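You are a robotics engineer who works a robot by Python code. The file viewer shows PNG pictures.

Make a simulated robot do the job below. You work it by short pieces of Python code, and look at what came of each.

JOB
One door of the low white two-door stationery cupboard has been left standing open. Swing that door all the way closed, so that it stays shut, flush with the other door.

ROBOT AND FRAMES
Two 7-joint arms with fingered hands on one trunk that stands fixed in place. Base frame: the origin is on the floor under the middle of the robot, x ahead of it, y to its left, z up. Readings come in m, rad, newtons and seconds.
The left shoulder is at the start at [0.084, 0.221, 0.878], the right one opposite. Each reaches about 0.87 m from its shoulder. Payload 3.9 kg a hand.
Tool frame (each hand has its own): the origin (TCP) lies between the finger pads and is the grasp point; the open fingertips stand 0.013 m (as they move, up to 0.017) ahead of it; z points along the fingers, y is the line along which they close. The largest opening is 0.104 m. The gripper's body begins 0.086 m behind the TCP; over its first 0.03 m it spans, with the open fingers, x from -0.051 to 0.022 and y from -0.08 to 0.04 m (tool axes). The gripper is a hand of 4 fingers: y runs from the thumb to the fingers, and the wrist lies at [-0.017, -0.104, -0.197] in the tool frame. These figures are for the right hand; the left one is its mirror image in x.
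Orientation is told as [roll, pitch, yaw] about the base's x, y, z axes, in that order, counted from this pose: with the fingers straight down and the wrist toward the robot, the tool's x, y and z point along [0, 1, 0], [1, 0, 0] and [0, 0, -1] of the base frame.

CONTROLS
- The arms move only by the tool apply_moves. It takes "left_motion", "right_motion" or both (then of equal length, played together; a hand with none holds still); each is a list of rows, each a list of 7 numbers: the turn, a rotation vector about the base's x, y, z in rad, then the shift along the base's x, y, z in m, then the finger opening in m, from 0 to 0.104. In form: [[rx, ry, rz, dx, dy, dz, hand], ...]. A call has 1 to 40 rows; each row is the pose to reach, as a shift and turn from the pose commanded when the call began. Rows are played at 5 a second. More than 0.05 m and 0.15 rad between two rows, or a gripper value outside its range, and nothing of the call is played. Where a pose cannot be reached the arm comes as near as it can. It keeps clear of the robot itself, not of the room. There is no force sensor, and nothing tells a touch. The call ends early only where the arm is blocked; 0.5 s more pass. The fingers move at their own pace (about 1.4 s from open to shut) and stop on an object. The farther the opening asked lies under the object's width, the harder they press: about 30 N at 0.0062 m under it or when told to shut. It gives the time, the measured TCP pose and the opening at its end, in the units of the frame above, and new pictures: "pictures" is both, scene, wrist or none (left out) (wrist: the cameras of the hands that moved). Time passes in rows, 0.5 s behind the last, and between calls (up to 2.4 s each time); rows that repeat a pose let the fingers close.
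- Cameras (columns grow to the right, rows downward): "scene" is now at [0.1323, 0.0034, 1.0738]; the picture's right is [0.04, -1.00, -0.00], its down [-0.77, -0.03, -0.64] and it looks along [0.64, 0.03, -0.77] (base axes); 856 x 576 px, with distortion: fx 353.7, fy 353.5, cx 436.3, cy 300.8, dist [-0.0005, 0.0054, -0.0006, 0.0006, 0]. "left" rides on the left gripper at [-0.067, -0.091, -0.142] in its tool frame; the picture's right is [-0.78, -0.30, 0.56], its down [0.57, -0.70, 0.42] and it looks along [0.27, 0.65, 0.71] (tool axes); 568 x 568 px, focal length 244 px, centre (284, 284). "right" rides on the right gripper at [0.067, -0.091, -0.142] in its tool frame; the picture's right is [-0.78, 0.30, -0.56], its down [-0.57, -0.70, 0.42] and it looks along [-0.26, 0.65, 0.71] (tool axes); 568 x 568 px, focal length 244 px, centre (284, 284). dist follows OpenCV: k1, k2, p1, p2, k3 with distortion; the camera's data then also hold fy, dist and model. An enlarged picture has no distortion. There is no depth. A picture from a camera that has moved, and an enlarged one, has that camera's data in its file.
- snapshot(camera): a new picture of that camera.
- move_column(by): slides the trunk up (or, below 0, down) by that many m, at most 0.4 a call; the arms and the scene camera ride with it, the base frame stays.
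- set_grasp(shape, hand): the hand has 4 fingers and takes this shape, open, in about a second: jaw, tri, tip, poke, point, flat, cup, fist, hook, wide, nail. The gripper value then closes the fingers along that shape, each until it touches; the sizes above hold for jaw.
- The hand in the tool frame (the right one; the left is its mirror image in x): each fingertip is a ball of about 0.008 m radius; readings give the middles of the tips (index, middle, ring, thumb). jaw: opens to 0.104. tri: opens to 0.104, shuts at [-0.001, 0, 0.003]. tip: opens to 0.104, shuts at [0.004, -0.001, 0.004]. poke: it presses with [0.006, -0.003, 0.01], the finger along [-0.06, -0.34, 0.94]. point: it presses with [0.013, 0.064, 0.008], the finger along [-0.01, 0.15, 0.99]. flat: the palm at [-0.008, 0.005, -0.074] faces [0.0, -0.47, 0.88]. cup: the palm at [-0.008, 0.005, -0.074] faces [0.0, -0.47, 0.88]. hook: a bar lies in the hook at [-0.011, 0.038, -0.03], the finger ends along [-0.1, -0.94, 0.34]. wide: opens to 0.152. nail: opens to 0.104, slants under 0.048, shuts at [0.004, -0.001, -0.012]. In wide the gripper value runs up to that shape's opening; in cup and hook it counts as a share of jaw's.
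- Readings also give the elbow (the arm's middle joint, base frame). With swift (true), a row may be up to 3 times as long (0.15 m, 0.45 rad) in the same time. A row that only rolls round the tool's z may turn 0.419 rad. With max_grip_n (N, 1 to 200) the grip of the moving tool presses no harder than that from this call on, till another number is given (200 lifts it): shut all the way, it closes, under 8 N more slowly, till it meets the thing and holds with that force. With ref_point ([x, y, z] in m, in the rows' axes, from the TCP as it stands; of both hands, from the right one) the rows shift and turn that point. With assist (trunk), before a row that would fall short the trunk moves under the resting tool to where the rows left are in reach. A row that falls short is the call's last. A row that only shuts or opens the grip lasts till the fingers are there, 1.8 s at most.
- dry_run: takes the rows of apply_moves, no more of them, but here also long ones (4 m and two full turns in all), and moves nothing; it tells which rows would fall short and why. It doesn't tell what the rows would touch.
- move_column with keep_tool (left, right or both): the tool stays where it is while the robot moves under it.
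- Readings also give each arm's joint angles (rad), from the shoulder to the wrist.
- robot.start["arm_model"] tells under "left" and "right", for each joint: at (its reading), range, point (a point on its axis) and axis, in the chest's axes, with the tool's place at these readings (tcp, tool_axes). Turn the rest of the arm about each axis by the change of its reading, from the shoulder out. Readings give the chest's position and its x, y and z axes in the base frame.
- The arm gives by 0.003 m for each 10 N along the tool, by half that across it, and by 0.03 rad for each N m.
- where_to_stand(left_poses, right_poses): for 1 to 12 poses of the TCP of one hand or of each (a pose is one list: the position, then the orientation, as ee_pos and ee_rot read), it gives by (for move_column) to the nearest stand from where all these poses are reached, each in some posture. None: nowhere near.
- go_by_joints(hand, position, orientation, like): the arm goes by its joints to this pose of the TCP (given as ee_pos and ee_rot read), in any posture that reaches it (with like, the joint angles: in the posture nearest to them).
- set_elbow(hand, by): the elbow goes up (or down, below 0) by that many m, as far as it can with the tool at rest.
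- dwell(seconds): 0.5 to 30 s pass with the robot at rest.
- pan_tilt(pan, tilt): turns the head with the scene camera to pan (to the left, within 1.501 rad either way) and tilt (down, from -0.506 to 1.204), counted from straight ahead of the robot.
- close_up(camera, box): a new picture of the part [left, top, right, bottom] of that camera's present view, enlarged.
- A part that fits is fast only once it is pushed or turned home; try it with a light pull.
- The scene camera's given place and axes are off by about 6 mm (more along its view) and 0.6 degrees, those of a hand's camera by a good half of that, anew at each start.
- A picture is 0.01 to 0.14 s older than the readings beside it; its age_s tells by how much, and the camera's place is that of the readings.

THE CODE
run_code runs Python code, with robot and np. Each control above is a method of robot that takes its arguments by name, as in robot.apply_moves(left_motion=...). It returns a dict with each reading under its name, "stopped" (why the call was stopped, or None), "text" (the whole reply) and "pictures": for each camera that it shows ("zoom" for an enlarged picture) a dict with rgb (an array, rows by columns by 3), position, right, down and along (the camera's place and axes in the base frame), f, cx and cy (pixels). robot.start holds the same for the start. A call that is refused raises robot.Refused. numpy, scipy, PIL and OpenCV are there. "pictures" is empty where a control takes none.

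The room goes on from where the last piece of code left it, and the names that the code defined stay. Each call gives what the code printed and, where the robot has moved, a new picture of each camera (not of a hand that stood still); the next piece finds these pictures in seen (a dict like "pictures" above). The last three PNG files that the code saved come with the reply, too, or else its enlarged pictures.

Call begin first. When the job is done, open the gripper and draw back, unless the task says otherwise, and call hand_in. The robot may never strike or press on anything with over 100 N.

Request:
begin()

```text
The code runs in /workdir/runs/start0.
t: 0.0
left_ee_pos: [0.5866, 0.1554, 0.7608]
left_ee_rot: [0.0, -0.001, 0.001]
left_finger_gap: 0.1038
left_shape: jaw
left_fingertips: [[-0.0114, 0.0589, 0.0032], [0.0114, 0.0604, 0.0042], [0.0356, 0.0597, 0.0003], [-0.0006, -0.0602, 0.0006]]
left_joint angles: [0.766, 0.7, -0.428, 2.07, 0.641, -1.815, 0.846]
left_elbow: [0.2915, 0.369, 0.738]
right_ee_pos: [0.5134, -0.3202, 0.8205]
right_ee_rot: [-0.002, 0.001, 0.0]
right_finger_gap: 0.1035
right_shape: jaw
right_fingertips: [[0.0125, 0.0592, 0.0037], [-0.011, 0.0597, 0.004], [-0.0355, 0.0598, -0.0005], [0.0005, -0.0607, 0.0005]]
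right_joint angles: [0.513, 2.021, -0.267, 2.267, 1.621, -1.004, 0.806]
right_elbow: [0.0866, -0.4821, 1.0049]
trunk travel left (down, up): [-0.325, 0.615]
chest position: [0.0004, 0.001, 0.8725]
chest axes: [[1.0, 0.0, -0.0001], [0.0, 1.0, 0.0001], [0.0001, -0.0001, 1.0]]
head pan, tilt: [0.042, 0.876]
at 0 s; pictures: scene, right, left
```

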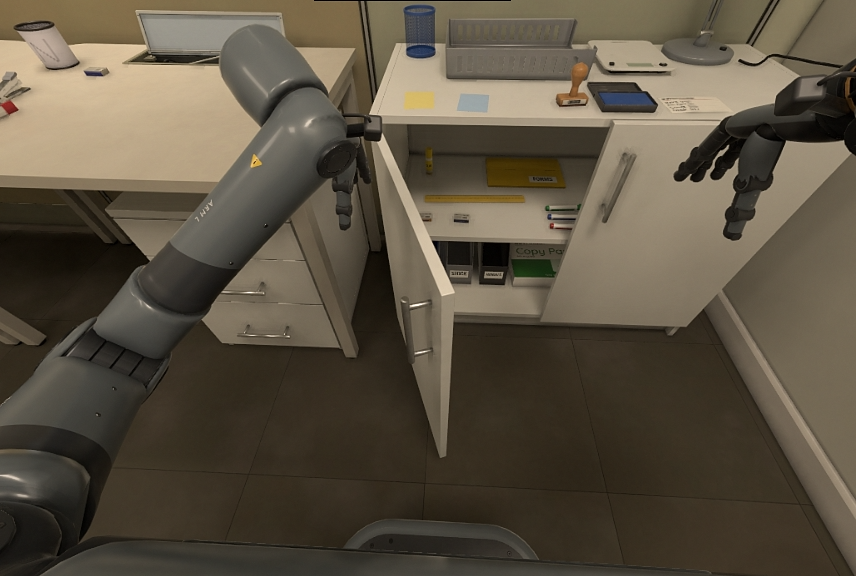

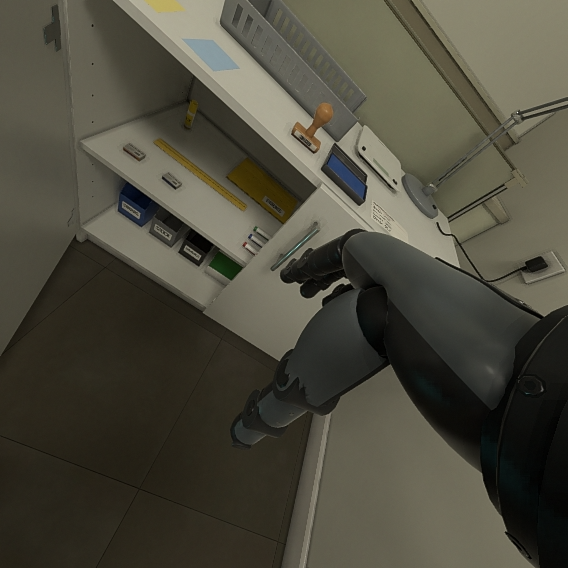

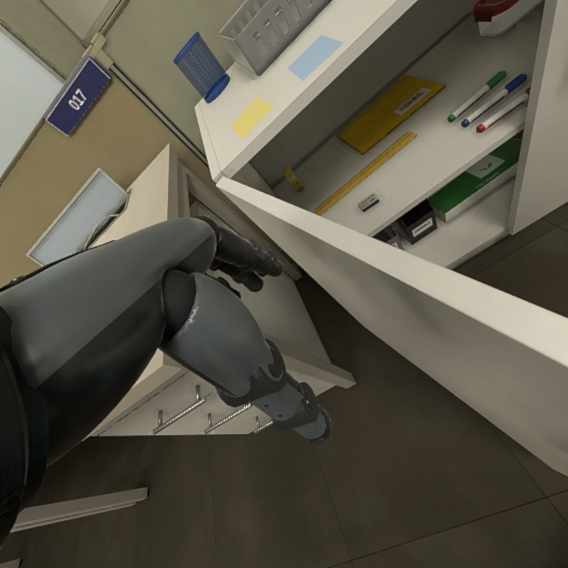

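```python
from PIL import Image
import cv2, json
S=robot.start
print(S.keys())
for k,p in S['pictures'].items():
    print(k,{a:(b if a!='rgb' else b.shape) for a,b in p.items()})
print(json.dumps(S['arm_model'],default=str))
z1=robot.close_up(camera='scene',box=[330,90,530,290])
z2=robot.close_up(camera='scene',box=[350,270,550,470])
z3=robot.close_up(camera='scene',box=[500,90,780,370])
for i,z in enumerate((z1,z2,z3)):
    p=z['pictures']['zoom']
    print({a:(b if a!='rgb' else b.shape) for a,b in p.items()})
```

```text
dict_keys(['stopped', 'text', 't', 'left_ee_pos', 'left_ee_rot', 'left_finger_gap', 'left_shape', 'left_fingertips', 'left_joint angles', 'left_elbow', 'right_ee_pos', 'right_ee_rot', 'right_finger_gap', 'right_shape', 'right_fingertips', 'right_joint angles', 'right_elbow', 'trunk travel left (down, up)', 'chest position', 'chest axes', 'head pan, tilt', 'pictures', 'arm_model'])
scene {'position': array([0.1323, 0.0034, 1.0738]), 'right': array([ 4.220e-02, -9.991e-01, -1.000e-04]), 'down': array([-0.7672, -0.0324, -0.6406]), 'along': array([ 0.64  ,  0.0271, -0.7679]), 'f': 353.7, 'cx': 436.3, 'cy': 300.8, 'fy': 353.5, 'dist': array([-0.0005,  0.0054, -0.0006,  0.0006,  0.    ]), 'model': 'radial', 'age_s': 0.043, 'rgb': (576, 856, 3)}
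right {'position': array([ 0.4233, -0.2548,  0.9624]), 'right': array([ 0.2971, -0.7762,  0.5561]), 'down': array([-0.7007, -0.5729, -0.4252]), 'along': array([ 0.6487, -0.2634, -0.714 ]), 'f': 244.0, 'cx': 284.0, 'cy': 284.0, 'age_s': 0.044, 'rgb': (568, 568, 3)}
left {'position': array([0.4956, 0.0873, 0.9024]), 'right': array([-0.2958, -0.7751, -0.5583]), 'down': array([-0.7013,  0.5731, -0.424 ]), 'along': array([ 0.6486,  0.2661, -0.7131]), 'f': 244.0, 'cx': 284.0, 'cy': 284.0, 'age_s': 0.044, 'rgb': (568, 568, 3)}
{"left": {"at": [0.76655, 0.70058, -0.4283, 2.06961, 0.64123, -1.81514, 0.84596], "range": [[-1.15192, 2.96706], [-0.40143, 2.56563], [-2.56563, 2.56563], [0.03491, 2.51327], [-2.86234, 2.86234], [-2.00713, 2.00713], [-3.00197, 3.00197]], "point": [[0.0699, 0.1536, 0.0001], [0.0841, 0.2214, 0.0056], [0.1395, 0.2707, -0.0394], [0.2917, 0.3704, -0.1331], [0.3595, 0.2987, -0.078], [0.4817, 0.1711, 0.0843], [0.5148, 0.1711, 0.0403]], "axis": [[0.0, -0.9554, -0.2955], [0.7203, -0.2049, 0.6628], [-0.6388, -0.5685, 0.5184], [-0.0531, -0.6396, -0.7668], [-0.3684, 0.7263, -0.5803], [-0.5978, -0.6631, -0.4505], [-0.6017, -0.0001, 0.7987]], "slides": [false, false, false, false, false, false, false], "tcp": [0.5862, 0.1544, -0.1123], "tool_axes": [[-0.0002, 1.0, 0.0], [1.0, 0.0002, -0.0001], [-0.0001, 0.0, -1.0]]}, "right": {"at": [0.5133, 2.02161, -0.26686, 2.26806, 1.62054, -1.00269, 0.80652], "range": [[-1.15192, 2.96706], [-0.40143, 2.56563], [-2.56563, 2.56563], [0.03491, 2.51327], [-2.86234, 2.86234], [-2.00713, 2.00713], [-3.00197, 3.00197]], "point": [[0.0699, -0.1535, 0.0001], [0.08, -0.2222, 0.0026], [0.0736, -0.3008, 0.0388], [0.0875, -0.4831, 0.1306], [0.1904, -0.4368, 0.1364], [0.4089, -0.3384, 0.145], [0.4421, -0.3384, 0.1011]], "axis": [[0.0, -0.9553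, 0.2956], [-0.871, -0.1452, -0.4693], [-0.0738, -0.9058, 0.4172], [-0.2387, 0.4222, 0.8745], [0.7897, 0.6085, -0.0783], [0.5763, -0.6921, 0.4346], [0.6021, 0.0001, -0.7984]], "slides": [false, false, false, false, false, false, false], "tcp": [0.5135, -0.3215, -0.0515], "tool_axes": [[0.0001, 1.0, 0.0001], [1.0, -0.0001, 0.0004], [0.0004, 0.0001, -1.0]]}}
{'position': array([0.1323, 0.0034, 1.0738]), 'right': array([ 4.220e-02, -9.991e-01, -1.000e-04]), 'down': array([-0.7672, -0.0324, -0.6406]), 'along': array([ 0.64  ,  0.0271, -0.7679]), 'f': 1018.0, 'cx': 446.2, 'cy': 606.0, 'age_s': 0.043, 'rgb': (575, 856, 3)}
{'position': array([0.1323, 0.0034, 1.0738]), 'right': array([ 4.220e-02, -9.991e-01, -1.000e-04]), 'down': array([-0.7672, -0.0324, -0.6406]), 'along': array([ 0.64  ,  0.0271, -0.7679]), 'f': 1015.5, 'cx': 388.7, 'cy': 88.3, 'age_s': 0.043, 'rgb': (575, 856, 3)}
{'position': array([0.1323, 0.0034, 1.0738]), 'right': array([ 4.220e-02, -9.991e-01, -1.000e-04]), 'down': array([-0.7672, -0.0324, -0.6406]), 'along': array([ 0.64  ,  0.0271, -0.7679]), 'f': 727.0, 'cx': 11.6, 'cy': 432.5, 'age_s': 0.043, 'rgb': (575, 856, 3)}
at 0 s; pictures: 002_zoom.png, 003_zoom.png, 004_zoom.png
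```

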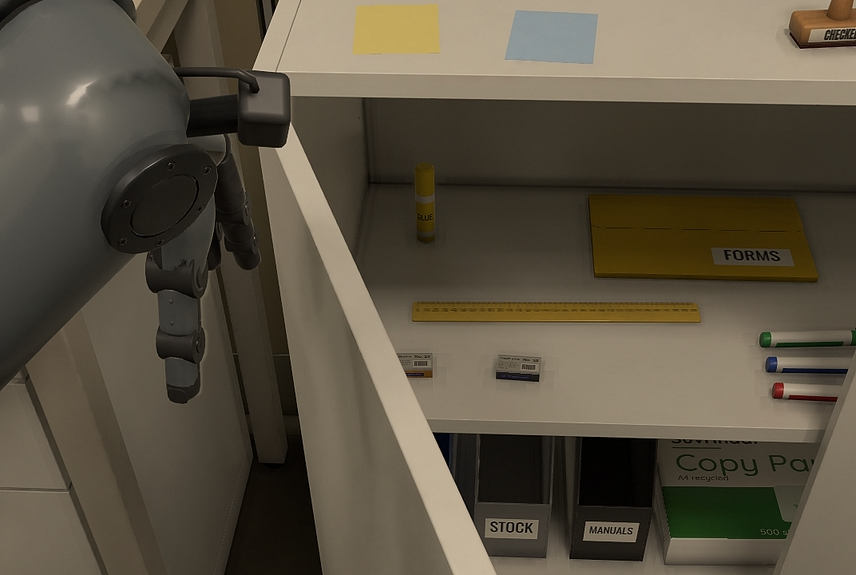

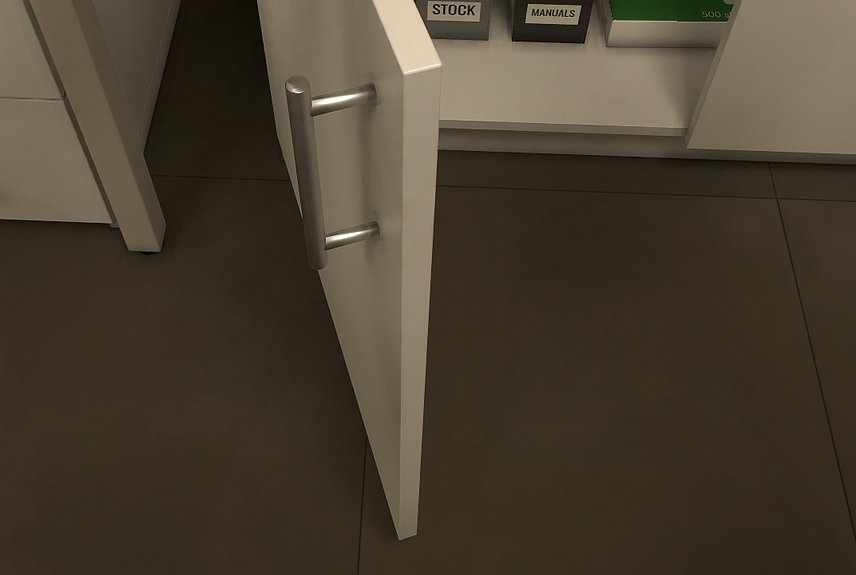

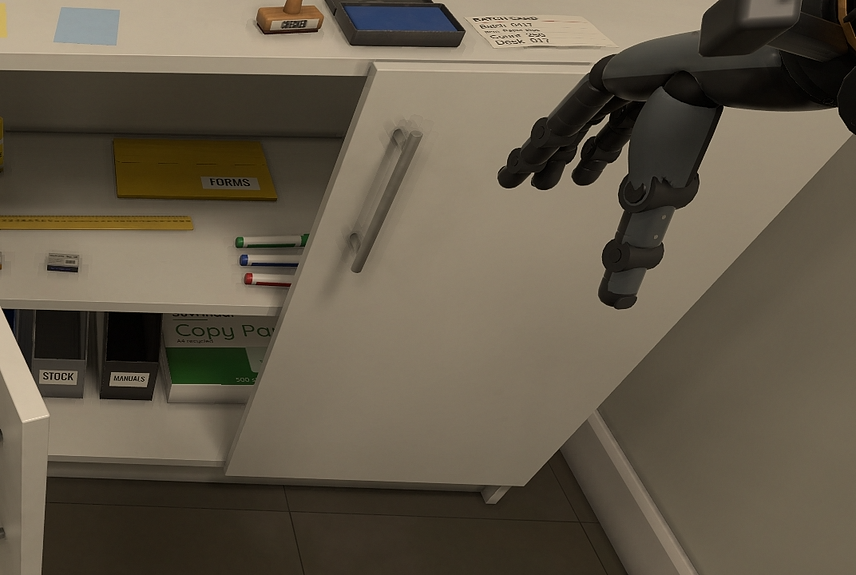

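```python
def ray(p,u,v):
    if 'dist' in p and p['dist'] is not None:
        K=np.array([[p['f'],0,p['cx']],[0,p.get('fy',p['f']),p['cy']],[0,0,1]])
        x,y=cv2.undistortPoints(np.array([[[u,v]]],float),K,np.array(p['dist'],float))[0,0]
    else:
        x,y=(u-p['cx'])/p['f'],(v-p['cy'])/p['f']
    d=np.array(p['right'])*x+np.array(p['down'])*y+np.array(p['along'])
    return np.array(p['position']),d/np.linalg.norm(d)
def tri(*obs):
    A=np.zeros((3,3));b=np.zeros(3);R=[]
    for p,u,v in obs:
        o,d=ray(p,u,v);M=np.eye(3)-np.outer(d,d);A+=M;b+=M@o;R.append((o,M))
    X=np.linalg.solve(A,b)
    return X.round(4),[round(float(np.linalg.norm(M@(X-o))),4) for o,M in R]
def onz(p,u,v,z):
    o,d=ray(p,u,v);return (o+d*(z-o[2])/d[2]).round(4)
def proj(p,X):
    d=np.array(X)-p['position'];z=d@p['along']
    return (round(p['cx']+p['f']*(d@p['right'])/z,1),round(p['cy']+p['f']*(d@p['down'])/z,1))
P0=S['pictures'];sc,rc,lc=P0['scene'],P0['right'],P0['left']
Z1,Z2,Z3=[z['pictures']['zoom'] for z in (z1,z2,z3)]
print('Rdoor bottom left',tri((Z3,226,475),(rc,203,312),(lc,511,235)))
print('Rdoor top left',tri((Z3,374,66),(rc,322,186)))
print('blue FL',tri((Z1,505,60),(lc,289,68),(rc,213,71)))
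print('blue FR',tri((Z1,594,64),(lc,303,80),(rc,239,68)))
print('yellow FL',tri((Z1,353,53),(lc,231,125)))
Image.fromarray(lc['rgb']).resize((1136,1136),Image.LANCZOS).save('l.png')
Image.fromarray(rc['rgb']).resize((1136,1136),Image.LANCZOS).save('r.png')
```

```text
Rdoor bottom left (array([ 0.8566, -0.3175,  0.1011]), [0.0082, 0.0061, 0.006])
Rdoor top left (array([ 0.8942, -0.3284,  0.7462]), [0.0037, 0.0037])
blue FL (array([ 1.0047, -0.0175,  0.7326]), [0.0137, 0.028, 0.0212])
blue FR (array([ 1.0506, -0.0587,  0.7186]), [0.0293, 0.0203, 0.0163])
yellow FL (array([0.7766, 0.0943, 0.8218]), [0.009, 0.009])
at 0 s; pictures: l.png, r.png
```

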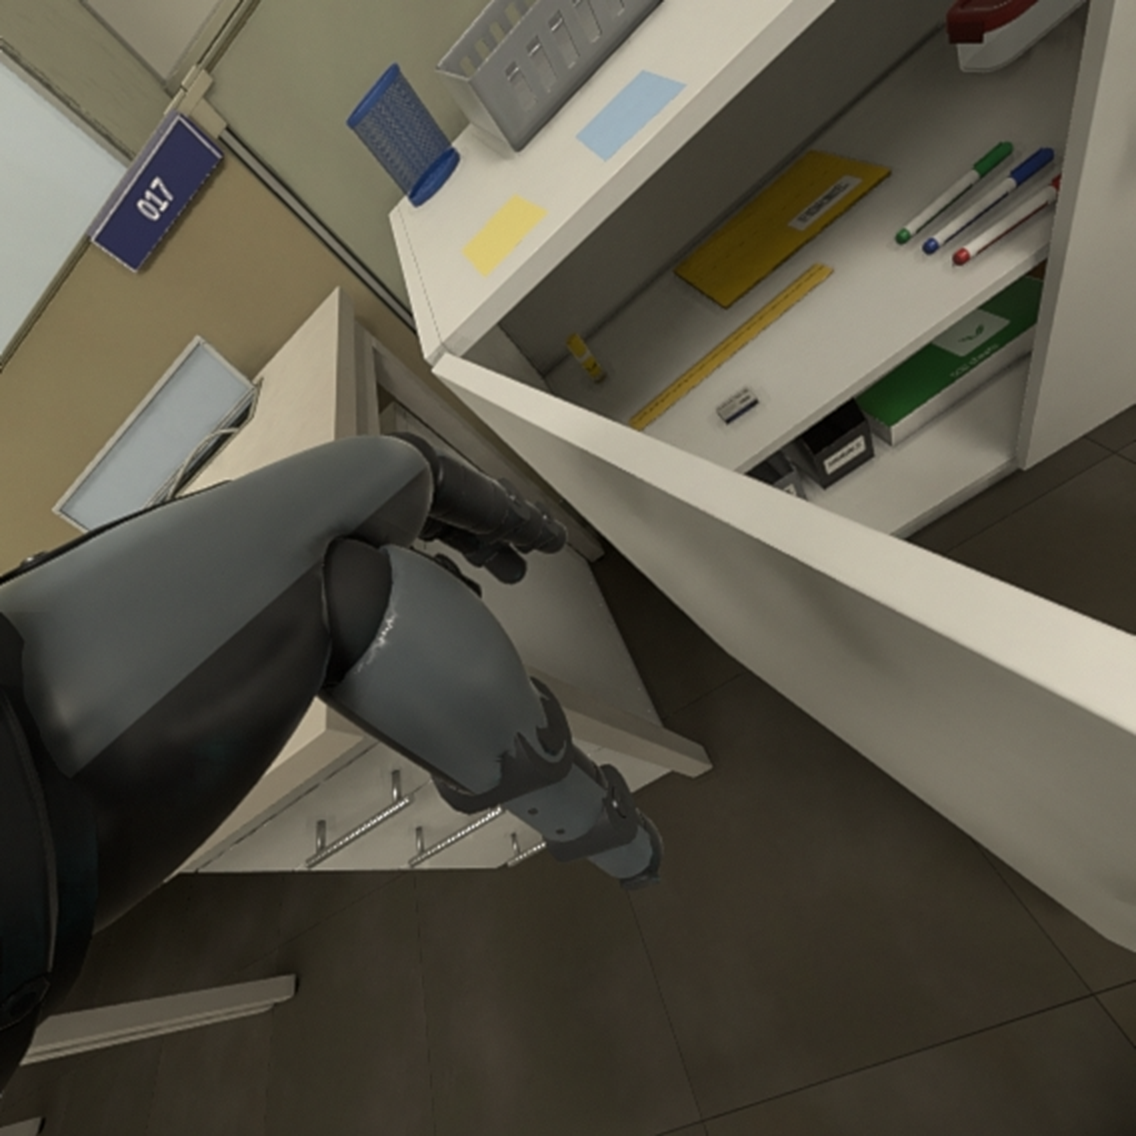

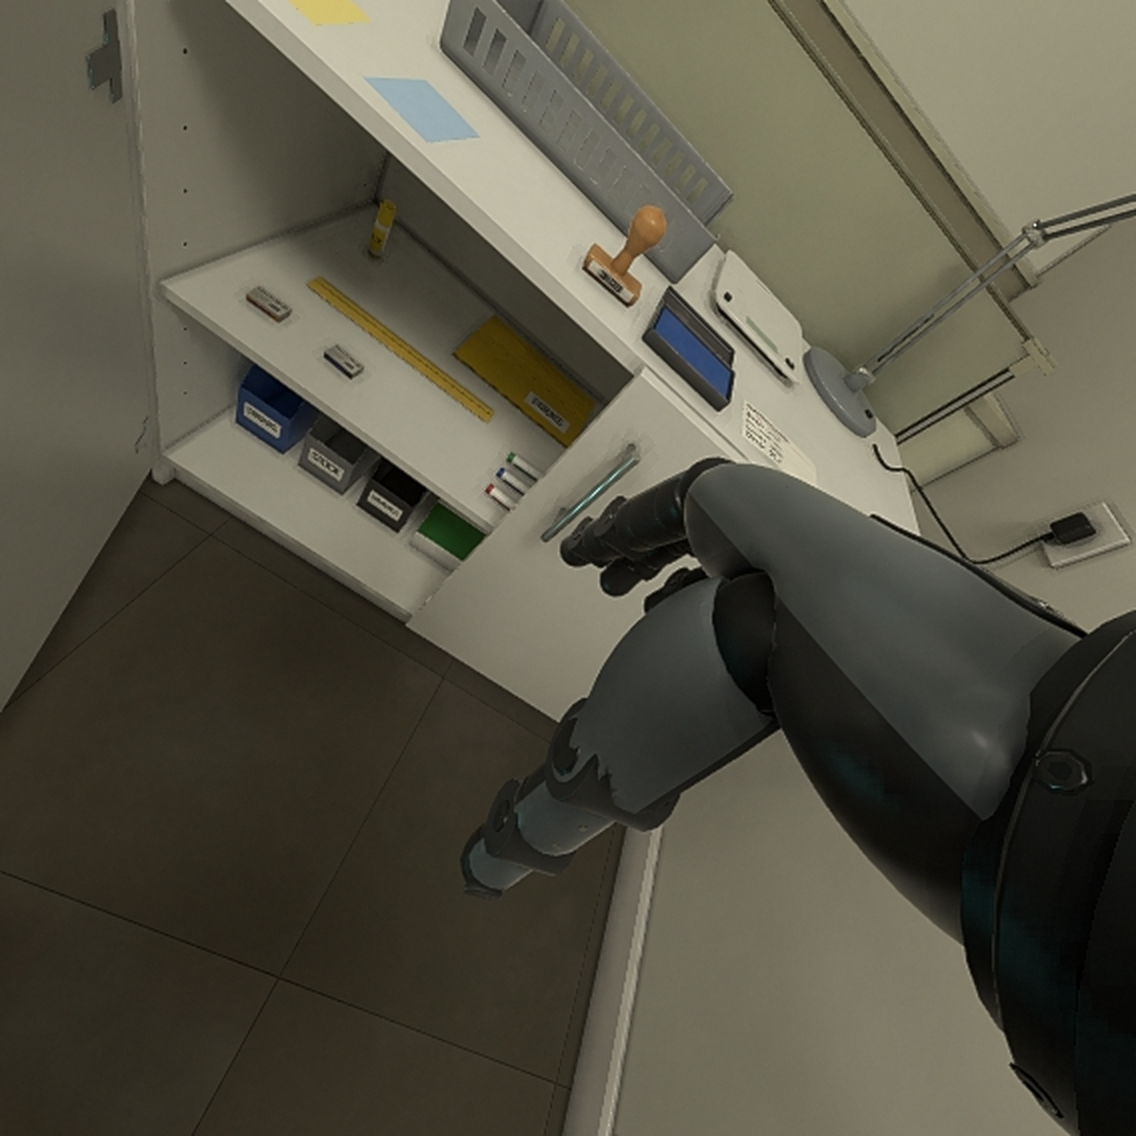

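```python
h=lambda p,u,v:(p,u/2-.25,v/2-.25)
print('blue FL',tri((Z1,505,60),h(lc,604,160),h(rc,364,77)))
print('blue FR',tri((Z1,594,64),h(lc,686,87),h(rc,429,142)))
print('blue BR',tri((Z1,598,13),h(lc,644,71),h(rc,479,137)))
print('blue BL',tri((Z1,516,10),h(lc,576,137),h(rc,418,79)))
print('yellow FL',tri((Z1,353,53),h(lc,484,277)))
print('yellow FR',tri((Z1,440,53),h(lc,547,210),h(rc,321,24)))
print('Rdoor top left',tri((Z3,371,70),h(rc,639,375)))
print('Rdoor bot left',tri((Z3,226,475),h(rc,406,626),h(lc,1025,470)))
print('ruler R front',tri((Z1,701,322),h(rc,489,421),h(lc,833,273)))
for z in (0.76,0.77,0.78,0.79):
    print(z,'door outer top',onz(Z2,404,74,z),'inner',onz(Z2,441,64,z),'hinge outer',onz(*h(lc,432,371),z),'hinge inner',onz(*h(lc,446,353),z),'Rdoor tl',onz(Z3,371,70,z), onz(*h(rc,639,375),z))
for z in (0.06,0.07,0.08,0.09,0.1):
    print(z,'door outer bot',onz(Z2,399,540,z),onz(Z2,417,535,z),'Rdoor bl',onz(Z3,226,475,z),'br',onz(Z3,526,486,z))
```

```text
blue FL (array([ 0.9047, -0.0053,  0.7635]), [0.0012, 0.0045, 0.0038])
blue FR (array([ 0.9004, -0.069 ,  0.7625]), [0.001, 0.003, 0.0032])
blue BR (array([ 0.9857, -0.0765,  0.7633]), [0.0022, 0.0025, 0.0045])
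blue BL (array([ 0.9813, -0.012 ,  0.7656]), [0.0034, 0.004, 0.0061])
yellow FL (array([0.9186, 0.1071, 0.7627]), [0.0031, 0.0031])
yellow FR (array([0.9181, 0.0424, 0.7631]), [0.002, 0.004, 0.0022])
Rdoor top left (array([ 0.8894, -0.3251,  0.7436]), [0.0044, 0.0044])
Rdoor bot left (array([ 0.8527, -0.3172,  0.1053]), [0.0083, 0.0075, 0.0055])
ruler R front (array([ 1.0638, -0.2261,  0.4329]), [0.0053, 0.0028, 0.003])
0.76 door outer top [0.4017 0.0086 0.76  ] inner [ 0.4077 -0.0064  0.76  ] hinge outer [0.8707 0.18   0.76  ] hinge inner [0.8768 0.1639 0.76  ] Rdoor tl [ 0.8623 -0.3119  0.76  ] [ 0.8452 -0.3194  0.76  ]
0.77 door outer top [0.3931 0.0084 0.77  ] inner [ 0.3989 -0.0061  0.77  ] hinge outer [0.8444 0.1735 0.77  ] hinge inner [0.85   0.1586 0.77  ] Rdoor tl [ 0.839  -0.3018  0.77  ] [ 0.8244 -0.3162  0.77  ]
0.78 door outer top [0.3845 0.0082 0.78  ] inner [ 0.3902 -0.0058  0.78  ] hinge outer [0.8181 0.167  0.78  ] hinge inner [0.8233 0.1532 0.78  ] Rdoor tl [ 0.8158 -0.2918  0.78  ] [ 0.8035 -0.313   0.78  ]
0.79 door outer top [0.3759 0.0081 0.79  ] inner [ 0.3814 -0.0055  0.79  ] hinge outer [0.7917 0.1605 0.79  ] hinge inner [0.7965 0.1478 0.79  ] Rdoor tl [ 0.7925 -0.2817  0.79  ] [ 0.7827 -0.3098  0.79  ]
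0.06 door outer bot [0.4204 0.0059 0.06  ] [ 0.4256 -0.0111  0.06  ] Rdoor bl [ 0.8971 -0.3358  0.06  ] br [ 0.8952 -0.8451  0.06  ]
0.07 door outer bot [0.4175 0.0058 0.07  ] [ 0.4227 -0.0109  0.07  ] Rdoor bl [ 0.8896 -0.3324  0.07  ] br [ 0.8877 -0.8367  0.07  ]
0.08 door outer bot [0.4147 0.0058 0.08  ] [ 0.4198 -0.0108  0.08  ] Rdoor bl [ 0.882  -0.3291  0.08  ] br [ 0.8802 -0.8284  0.08  ]
0.09 door outer bot [0.4119 0.0058 0.09  ] [ 0.4169 -0.0107  0.09  ] Rdoor bl [ 0.8745 -0.3257  0.09  ] br [ 0.8726 -0.82    0.09  ]
0.1 door outer bot [0.409  0.0058 0.1   ] [ 0.414  -0.0105  0.1   ] Rdoor bl [ 0.867  -0.3224  0.1   ] br [ 0.8651 -0.8116  0.1   ]
at 0 s; pictures: none, as the robot has not moved
```

```python
from scipy.spatial.transform import Rotation as Ro, Slerp
R0=np.array([[0,1,0],[1,0,0],[0,0,-1.]]).T
def Rm(rpy): return Ro.from_euler('xyz',rpy).as_matrix()@R0
cmd={'left':(np.array(S['left_ee_pos']),Rm(S['left_ee_rot'])),'right':(np.array(S['right_ee_pos']),Rm(S['right_ee_rot']))}
def rows_for(hand,poses,grip=0.104):
    p0,Rc=cmd[hand]
    return [list(Ro.from_matrix(R@Rc.T).as_rotvec())+list(np.array(p)-p0)+[grip] for p,R in poses]
def line(hand,p,R,step=0.025,ang=0.1,start=None):
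    p0,Rc=start or cmd[hand];p=np.array(p,float)
    rv=Ro.from_matrix(R@Rc.T).as_rotvec()
    n=max(1,int(np.ceil(max(np.linalg.norm(p-p0)/step,np.linalg.norm(rv)/ang))))
    return [(p0+(p-p0)*k/n,Ro.from_rotvec(rv*k/n).as_matrix()@Rc) for k in range(1,n+1)]
def play(hand,poses,grip=0.104,pictures='none',**kw):
    r=robot.apply_moves(**{hand+'_motion':rows_for(hand,poses,grip)},pictures=pictures,**kw)
    if r['stopped']:
        print('STOPPED',r['stopped'],r['text'])
        cmd[hand]=(np.array(r[hand+'_ee_pos']),Rm(r[hand+'_ee_rot']))
    else: cmd[hand]=(np.array(poses[-1][0]),poses[-1][1])
    print(hand,'t',r['t'],'pos',r[hand+'_ee_pos'],'rot',r[hand+'_ee_rot'],'err',(np.array(r[hand+'_ee_pos'])-poses[-1][0]).round(4),'elbow',r[hand+'_elbow'],'chest',r['chest position'])
    return r
r=play('left',line('left',[0.55,0.17,0.85],cmd['left'][1]))
r=robot.set_grasp(shape='point',hand='left');print(r['text'])
TIP=np.array([-0.013,0.064,0.008])
H=np.array([0.88,0.172])
def tip_pose(tip,yaw,pitch=-50):
    R=Rm([0,np.radians(pitch),np.radians(yaw)]);return (np.array(tip)-R@TIP,R)
def door_pt(th,r,off,z):
    t=np.radians(th);d=np.array([-np.sin(t),-np.cos(t)]);n=np.array([-np.cos(t),np.sin(t)])
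    return np.r_[H+r*d+off*n,z]
for rr in (0.25,0.3,0.35):
    poses=[tip_pose(door_pt(70,rr,0.06,0.85),-40),tip_pose(door_pt(70,rr,0.06,0.70),-40)]+[tip_pose(door_pt(th,rr,0.01,0.70),-20-20*th/70) for th in range(70,-6,-5)]
    print(rr,robot.dry_run(left_motion=rows_for('left',poses))['text'])
```

```text
left t 1.3 pos [0.5502, 0.1686, 0.8504] rot [0.0, -0.002, 0.001] err [ 0.0002 -0.0014  0.0004] elbow [0.2989, 0.4076, 0.8192] chest [0.0006, 0.0006, 0.8748]
t: 2.9
left_ee_pos: [0.5499, 0.1683, 0.8504]
left_ee_rot: [0.0, -0.001, 0.001]
left_finger_gap: 0.0
left_shape: point
left_fingertips: [[-0.0134, 0.0682, -0.002], [0.0109, -0.0081, -0.05], [0.03, -0.0104, -0.0574], [-0.0214, 0.0316, -0.0263]]
left_joint angles: [0.949, 0.929, -0.384, 2.164, 0.981, -1.899, 0.977]
left_elbow: [0.2966, 0.4079, 0.8181]
right_ee_pos: [0.5134, -0.3203, 0.8204]
right_ee_rot: [-0.002, 0.001, 0.0]
right_finger_gap: 0.1035
right_shape: jaw
right_fingertips: [[0.0125, 0.0592, 0.0037], [-0.011, 0.0597, 0.004], [-0.0352, 0.0601, -0.0001], [0.0005, -0.0607, 0.0005]]
right_joint angles: [0.51, 2.023, -0.271, 2.271, 1.614, -0.997, 0.81]
right_elbow: [0.0861, -0.4826, 1.004]
trunk travel left (down, up): [-0.325, 0.615]
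chest position: [0.0006, 0.0006, 0.8744]
chest axes: [[1.0, 0.0, -0.0001], [0.0, 1.0, 0.0], [0.0001, 0.0, 1.0]]
head pan, tilt: [0.042, 0.876]
0.25 every row is in reach
left fingertips at the last pose, as now bent (base frame): [[0.886, -0.077, 0.708], [0.813, -0.027, 0.681], [0.813, -0.007, 0.684], [0.844, -0.071, 0.697]]
0.3 left hand would fall short: row 18 (row 18: joint 7 at its end (1 is at the shoulder); short by 0.008 m and 0.0 rad; another posture of the arm reaches the last pose; with assist the robot looks for a place from which the rows are in reach)
left fingertips at the last pose, as now bent (base frame): [[0.89, -0.127, 0.708], [0.818, -0.077, 0.681], [0.817, -0.057, 0.684], [0.848, -0.121, 0.697]]
0.35 left hand would fall short: row 1, 2, 3, 4, 5, 6, 7, 8, 12, 18 (row 1: the arm would meet the robot's body; short by 0.021 m and 0.332 rad; the last pose is in reach with the trunk moved by -0.1 m; with assist the robot looks for a place from which the rows are in reach)
left fingertips at the last pose, as now bent (base frame): [[0.895, -0.177, 0.708], [0.822, -0.127, 0.681], [0.822, -0.107, 0.684], [0.853, -0.171, 0.697]]
at 3 s; pictures: scene, left
```

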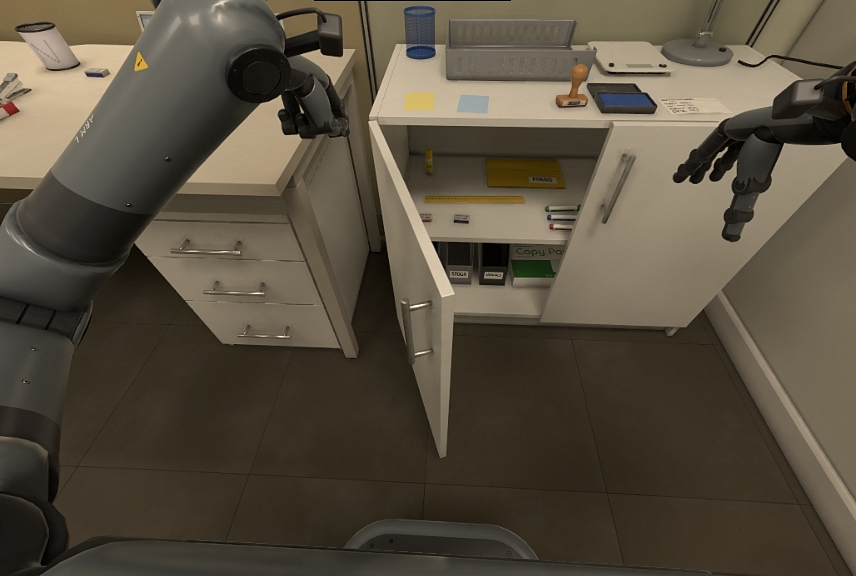

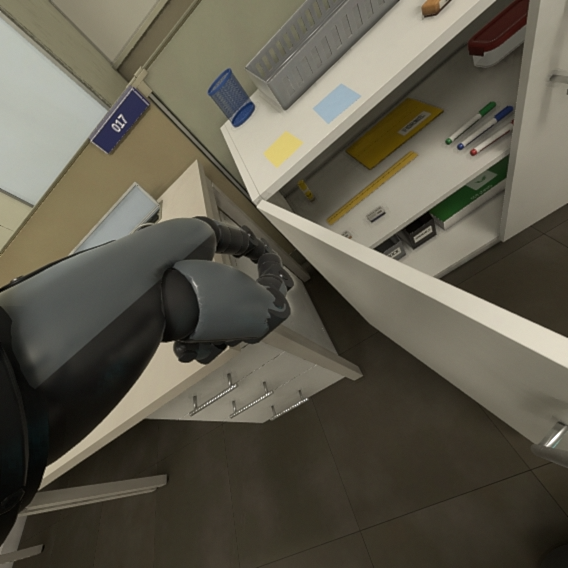

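```python
P1=dict(seen)
A=robot.close_up(camera='scene',box=[330,90,450,170])['pictures']['zoom']
B=robot.close_up(camera='left',box=[210,150,330,270])['pictures']['zoom']
C=robot.close_up(camera='scene',box=[550,90,670,170])['pictures']['zoom']
```

```text
at 3 s; pictures: 011_zoom.png, 012_zoom.png, 013_zoom.png
```

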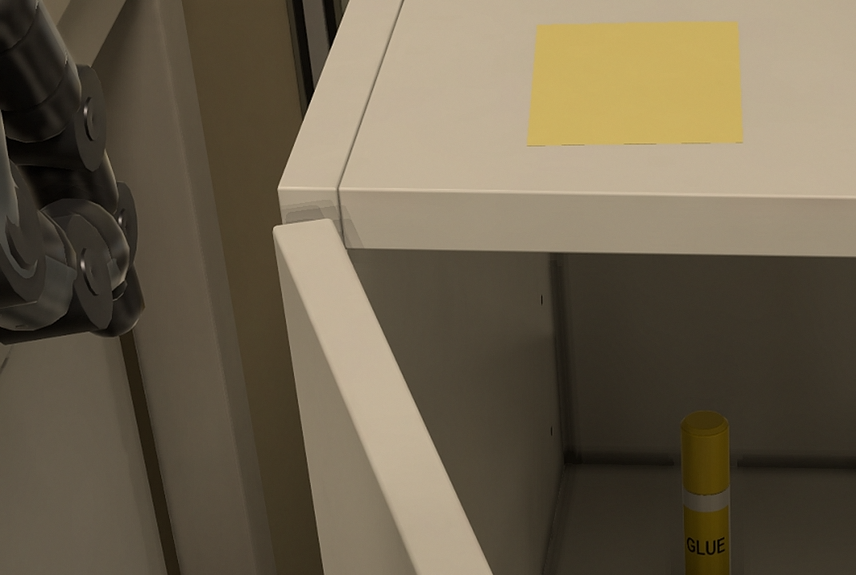

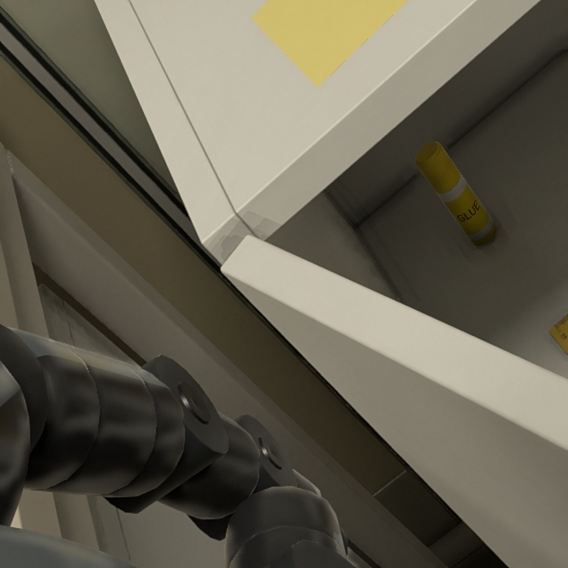

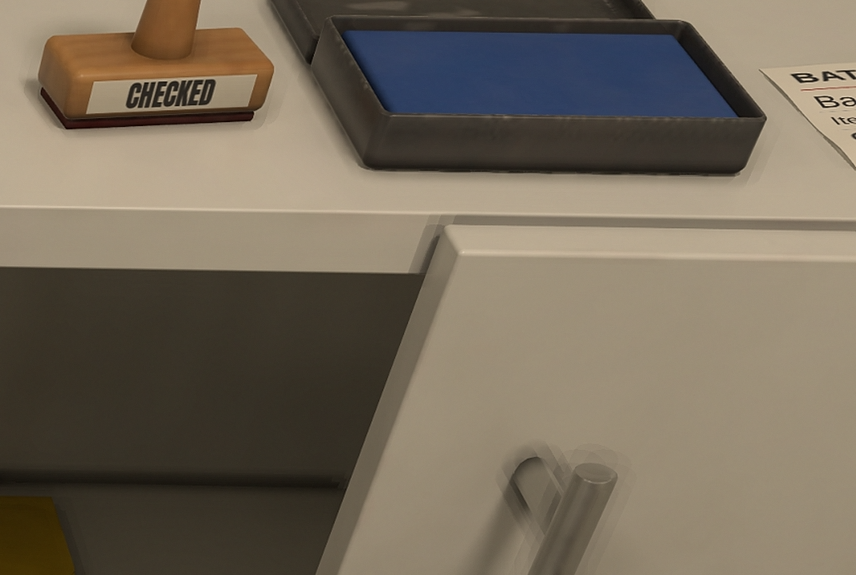

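```python
print('carcass corner',tri((A,279,187),(B,203,246)))
print('door outer hinge',tri((A,273,228),(B,221,270),h(lc,432,371)))
print('door inner hinge',tri((A,331,219),(B,248,235),h(lc,446,353)))
print('yellow FL',tri((A,527,146),(B,319,87)))
for z in (0.755,0.76,0.765):
    print(z,'carcass',onz(A,279,187,z),onz(C,430,213,z),'Rdoor front',onz(C,459,253,z),'back',onz(C,447,225,z), 'Rdoor front2',onz(C,850,261,z))
# lower the trunk a little (more reach) - right hand keeps its place
for rr in (0.27,):
    poses=[tip_pose(door_pt(70,rr,0.06,0.86),-35),tip_pose(door_pt(70,rr,0.06,0.70),-35)]+[tip_pose(door_pt(th,rr,0.01,0.70),-20-15*th/70) for th in range(70,-6,-5)]
    print(rr,robot.dry_run(left_motion=rows_for('left',poses))['text'])
r=play('left',line('left',*tip_pose(door_pt(70,0.27,0.06,0.86),-35)))
print(r['left_joint angles'],r['left_fingertips'])
```

```text
carcass corner (array([0.9188, 0.1849, 0.7447]), [0.0034, 0.0034])
door outer hinge (array([0.8635, 0.1767, 0.7605]), [0.0049, 0.0027, 0.0027])
door inner hinge (array([0.874 , 0.1617, 0.7586]), [0.0046, 0.0024, 0.0029])
yellow FL (array([0.9475, 0.1096, 0.7472]), [0.0005, 0.0005])
0.755 carcass [0.8979 0.1768 0.755 ] [ 0.8999 -0.322   0.755 ] Rdoor front [ 0.8744 -0.3232  0.755 ] back [ 0.8922 -0.3248  0.755 ] Rdoor front2 [ 0.8739 -0.4313  0.755 ]
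0.76 carcass [0.8859 0.1741 0.76  ] [ 0.888  -0.3169  0.76  ] Rdoor front [ 0.8628 -0.3181  0.76  ] back [ 0.8804 -0.3196  0.76  ] Rdoor front2 [ 0.8624 -0.4245  0.76  ]
0.765 carcass [0.874  0.1714 0.765 ] [ 0.876  -0.3119  0.765 ] Rdoor front [ 0.8513 -0.3131  0.765 ] back [ 0.8686 -0.3145  0.765 ] Rdoor front2 [ 0.8508 -0.4178  0.765 ]
0.27 every row is in reach
left fingertips at the last pose, as now bent (base frame): [[0.888, -0.097, 0.708], [0.815, -0.047, 0.681], [0.815, -0.027, 0.684], [0.846, -0.091, 0.697]]
left t 5.6 pos [0.5736, 0.1723, 0.8155] rot [0.006, -0.869, -0.614] err [-0.0009 -0.0015 -0.0006] elbow [0.1241, 0.4567, 0.704] chest [0.0002, 0.0002, 0.8717]
[0.099, 0.949, -0.052, 2.349, 0.857, -0.531, 0.25] [[-0.0129, 0.0623, -0.001], [0.011, -0.0065, -0.0562], [0.0305, -0.0095, -0.0613], [-0.019, 0.0306, -0.0276]]
at 6 s; pictures: scene, left
```

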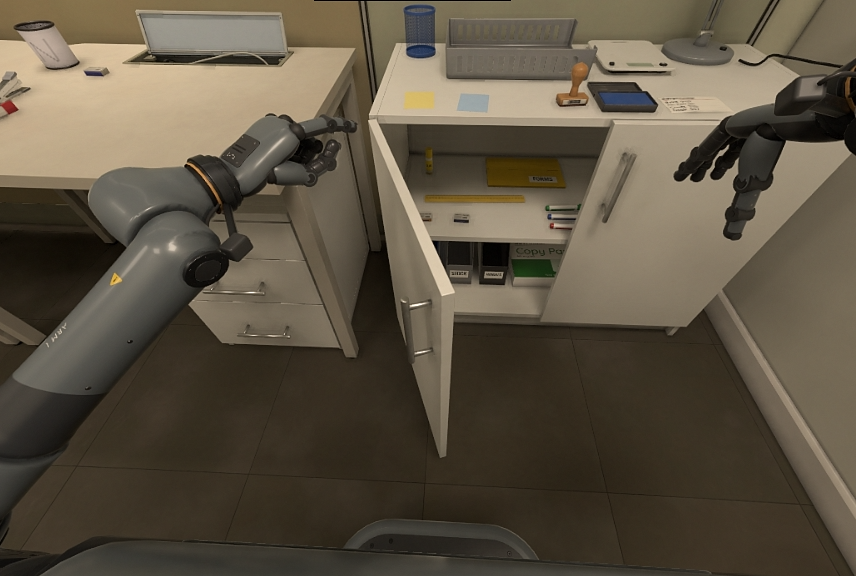

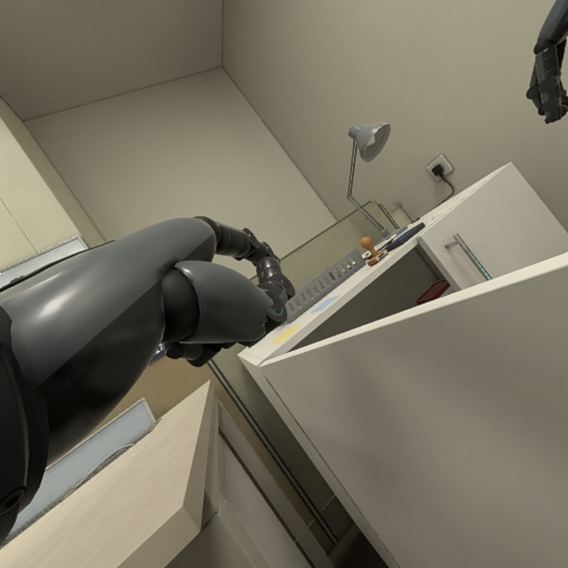

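```python
P2=dict(seen)
print('desk corner',tri((P2['scene'],277,194),(P2['left'],180,506)))
print('hinge outer',tri((A,273,228),(B,221,270),h(lc,432,371),(P2['left'],259,366)))
print('Rdoor tl',tri((C,459,253),h(rc,639,375),(P2['left'],421,236)))
print('Rdoor tr',onz(P2['left'],511,162,0.757))
H=np.array([0.866,0.177]);TIP=np.array([-0.013,0.064,-0.001])
def sweep_pose(th,off=0.008,z=0.715):
    return tip_pose(door_pt(th,0.28+0.03*max(th,0)/70,off,z),-18-14*max(th,0)/70)
pre=tip_pose(door_pt(70,0.31,0.04,0.86),-32)
low=sweep_pose(70,0.04)
print(pre[0],low[0])
for nm,q in dict(leftside=[0.051,0.0,-0.06],leftside2=[0.051,0.03,-0.03],cam=[-0.067,-0.091,-0.142],wrist=[0.017,-0.104,-0.197]).items(): print(nm,(low[0]+low[1]@np.array(q)).round(3))
poses=[pre,low]+[sweep_pose(th) for th in range(70,-6,-5)]
print(robot.dry_run(left_motion=rows_for('left',poses))['text'])
```

```text
desk corner (array([0.6122, 0.2886, 0.7549]), [0.0118, 0.0118])
hinge outer (array([0.8744, 0.1797, 0.7559]), [0.0054, 0.0021, 0.0029, 0.0021])
Rdoor tl (array([ 0.8606, -0.3202,  0.7562]), [0.0049, 0.0034, 0.0015])
Rdoor tr [ 0.8503 -0.7955  0.757 ]
[0.53366573 0.14098018 0.81033037] [0.53366573 0.14098018 0.66533037]
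leftside [0.522 0.209 0.704]
leftside2 [0.558 0.186 0.708]
cam [0.356 0.173 0.687]
wrist [0.358 0.271 0.712]
every row is in reach
left fingertips at the last pose, as now bent (base frame): [[0.882, -0.104, 0.713], [0.806, -0.054, 0.695], [0.807, -0.034, 0.696], [0.841, -0.097, 0.705]]
at 6 s; pictures: scene
```

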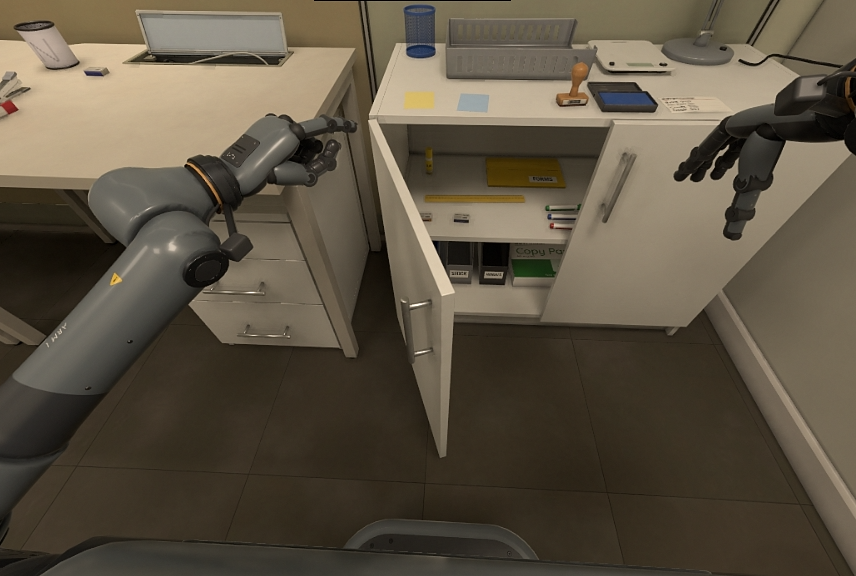

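```python
ps=line('left',*pre);ps+=line('left',*low,start=pre,step=0.02)
r=play('left',ps)
print(r['left_joint angles'],r['left_fingertips'])
```

```text
left t 8.2 pos [0.534, 0.1393, 0.6647] rot [0.002, -0.872, -0.564] err [ 0.0003 -0.0017 -0.0006] elbow [0.0397, 0.3969, 0.6399] chest [0.0001, 0.0002, 0.8717]
[-0.194, 0.677, -0.309, 2.314, 0.422, -0.305, 0.155] [[-0.0129, 0.0623, -0.001], [0.011, -0.0065, -0.0562], [0.0305, -0.0095, -0.0613], [-0.019, 0.0306, -0.0276]]
at 8 s; pictures: scene, left
```

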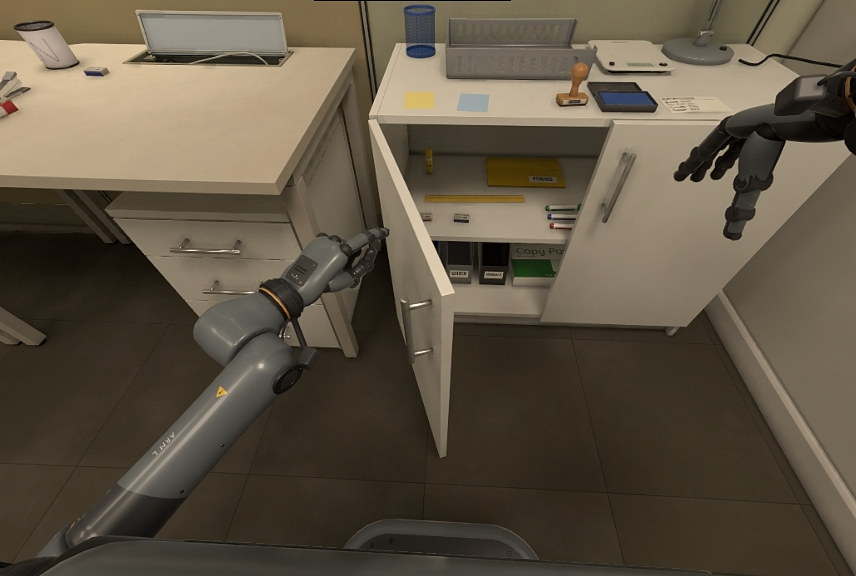

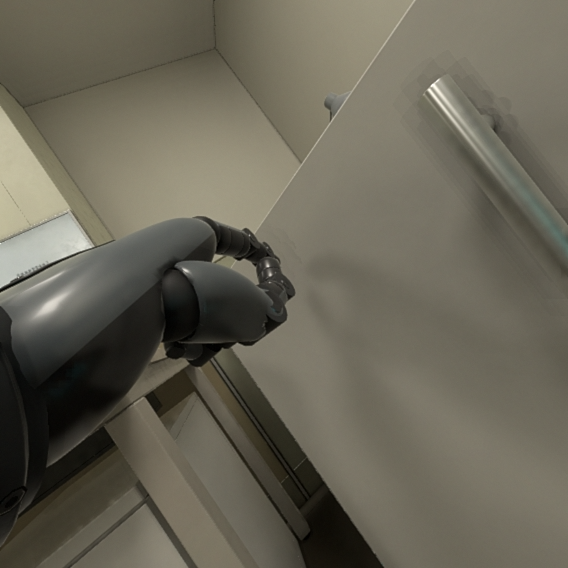

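```python
ps=line('left',*sweep_pose(70),step=0.007)+[sweep_pose(th) for th in np.arange(69,44.9,-1.2)]
r=play('left',ps)
print(r['left_joint angles'],r['left_fingertips'])
```

```text
left t 13.8 pos [0.6193, 0.0002, 0.6646] rot [-0.002, -0.87, -0.474] err [ 0.0007 -0.0007 -0.0007] elbow [0.1403, 0.2626, 0.5951] chest [0.0002, 0.0002, 0.8714]
[0.157, 0.201, -0.545, 1.918, -0.187, -0.456, 0.424] [[-0.0129, 0.0623, -0.001], [0.011, -0.0065, -0.0562], [0.0305, -0.0095, -0.0613], [-0.019, 0.0306, -0.0276]]
at 14 s; pictures: scene, left
```

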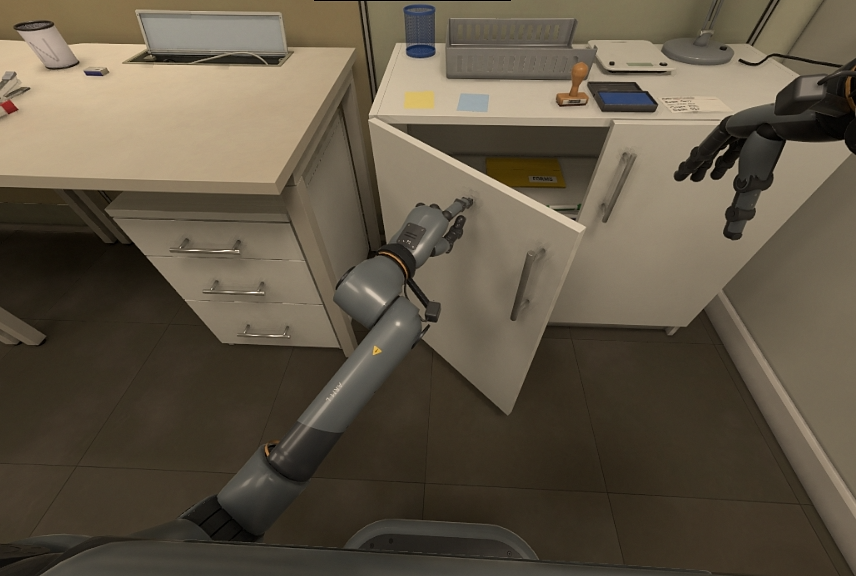

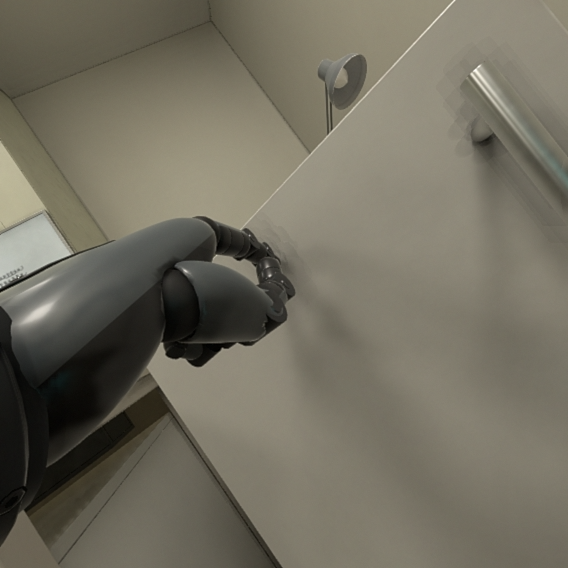

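```python
def ang(X): return np.degrees(np.arctan2(H[0]-X[0],H[1]-X[1])).round(1), np.linalg.norm(X[:2]-H).round(3)
X=onz(seen['scene'],580,232,0.758);print(X,ang(X))
r=play('left',[sweep_pose(th) for th in np.arange(44,9.9,-1.0)])
print(r['left_joint angles'],r['left_fingertips'])
D=robot.close_up(camera='scene',box=[480,90,700,238])['pictures']['zoom']
```

```text
[ 0.5275 -0.1789  0.758 ] (np.float64(43.6), np.float64(0.491))
left t 21.3 pos [0.7753, -0.0771, 0.6632] rot [0.004, -0.869, -0.35] err [ 0.     -0.0015 -0.0021] elbow [0.307, 0.2281, 0.6913] chest [0.0001, 0.0002, 0.8721]
[0.817, 0.204, -0.782, 1.037, -0.862, -0.379, 1.597] [[-0.0129, 0.0623, -0.001], [0.011, -0.0065, -0.0562], [0.0305, -0.0095, -0.0613], [-0.019, 0.0306, -0.0276]]
at 21 s; pictures: scene, left, 024_zoom.png
```

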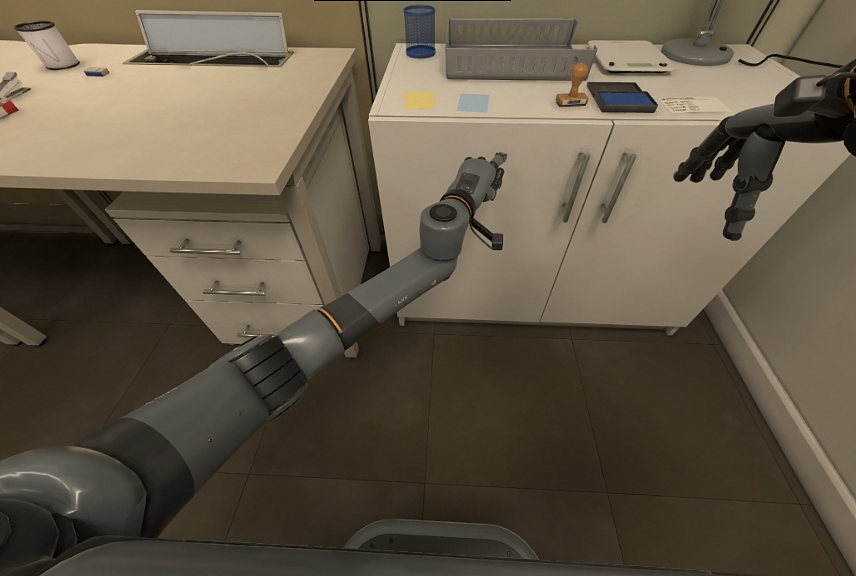

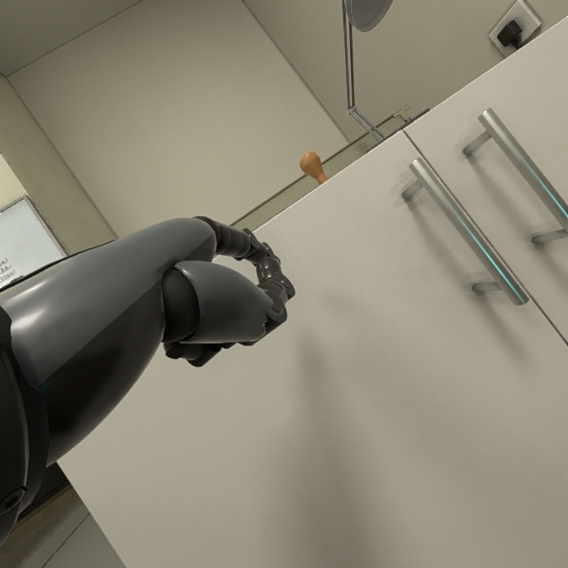

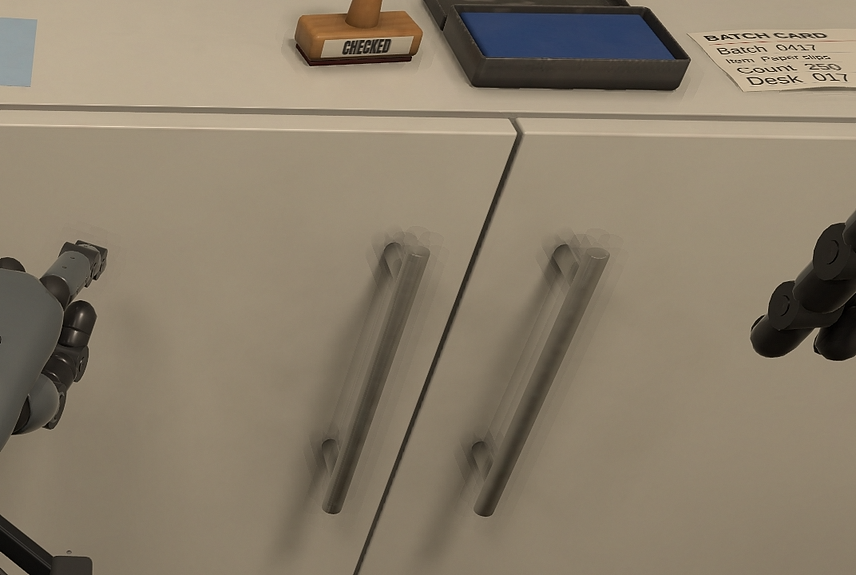

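```python
p,R=cmd['left']
ps=line('left',p+np.array([-0.12,0.04,0.0]),R)
ps+=line('left',np.array([0.52,0.10,0.80]),R,start=ps[-1])
print(robot.dry_run(left_motion=rows_for('left',ps))['text'])
r=play('left',ps)
r=robot.set_grasp(shape='jaw',hand='left')
r=robot.dwell(seconds=4);print(r['left_ee_pos'],r['left_finger_gap'],r['left_shape'])
E=robot.close_up(camera='scene',box=[550,90,670,170])['pictures']['zoom']
F=robot.close_up(camera='scene',box=[480,275,600,355])['pictures']['zoom']
G=robot.close_up(camera='right',box=[270,135,370,235])['pictures']['zoom']
```

```text
every row is in reach
left fingertips at the last pose, as now bent (base frame): [[0.553, 0.073, 0.847], [0.479, 0.126, 0.83], [0.48, 0.145, 0.831], [0.512, 0.082, 0.839]]
left t 25.0 pos [0.5183, 0.0992, 0.8018] rot [0.002, -0.871, -0.35] err [-0.0017 -0.0008  0.0018] elbow [0.161, 0.4931, 0.7988] chest [0.0001, 0.0002, 0.8716]
[0.5186, 0.0991, 0.8017] 0.1013 jaw
at 30 s; pictures: scene, left, 030_zoom.png, 031_zoom.png, 032_zoom.png
```

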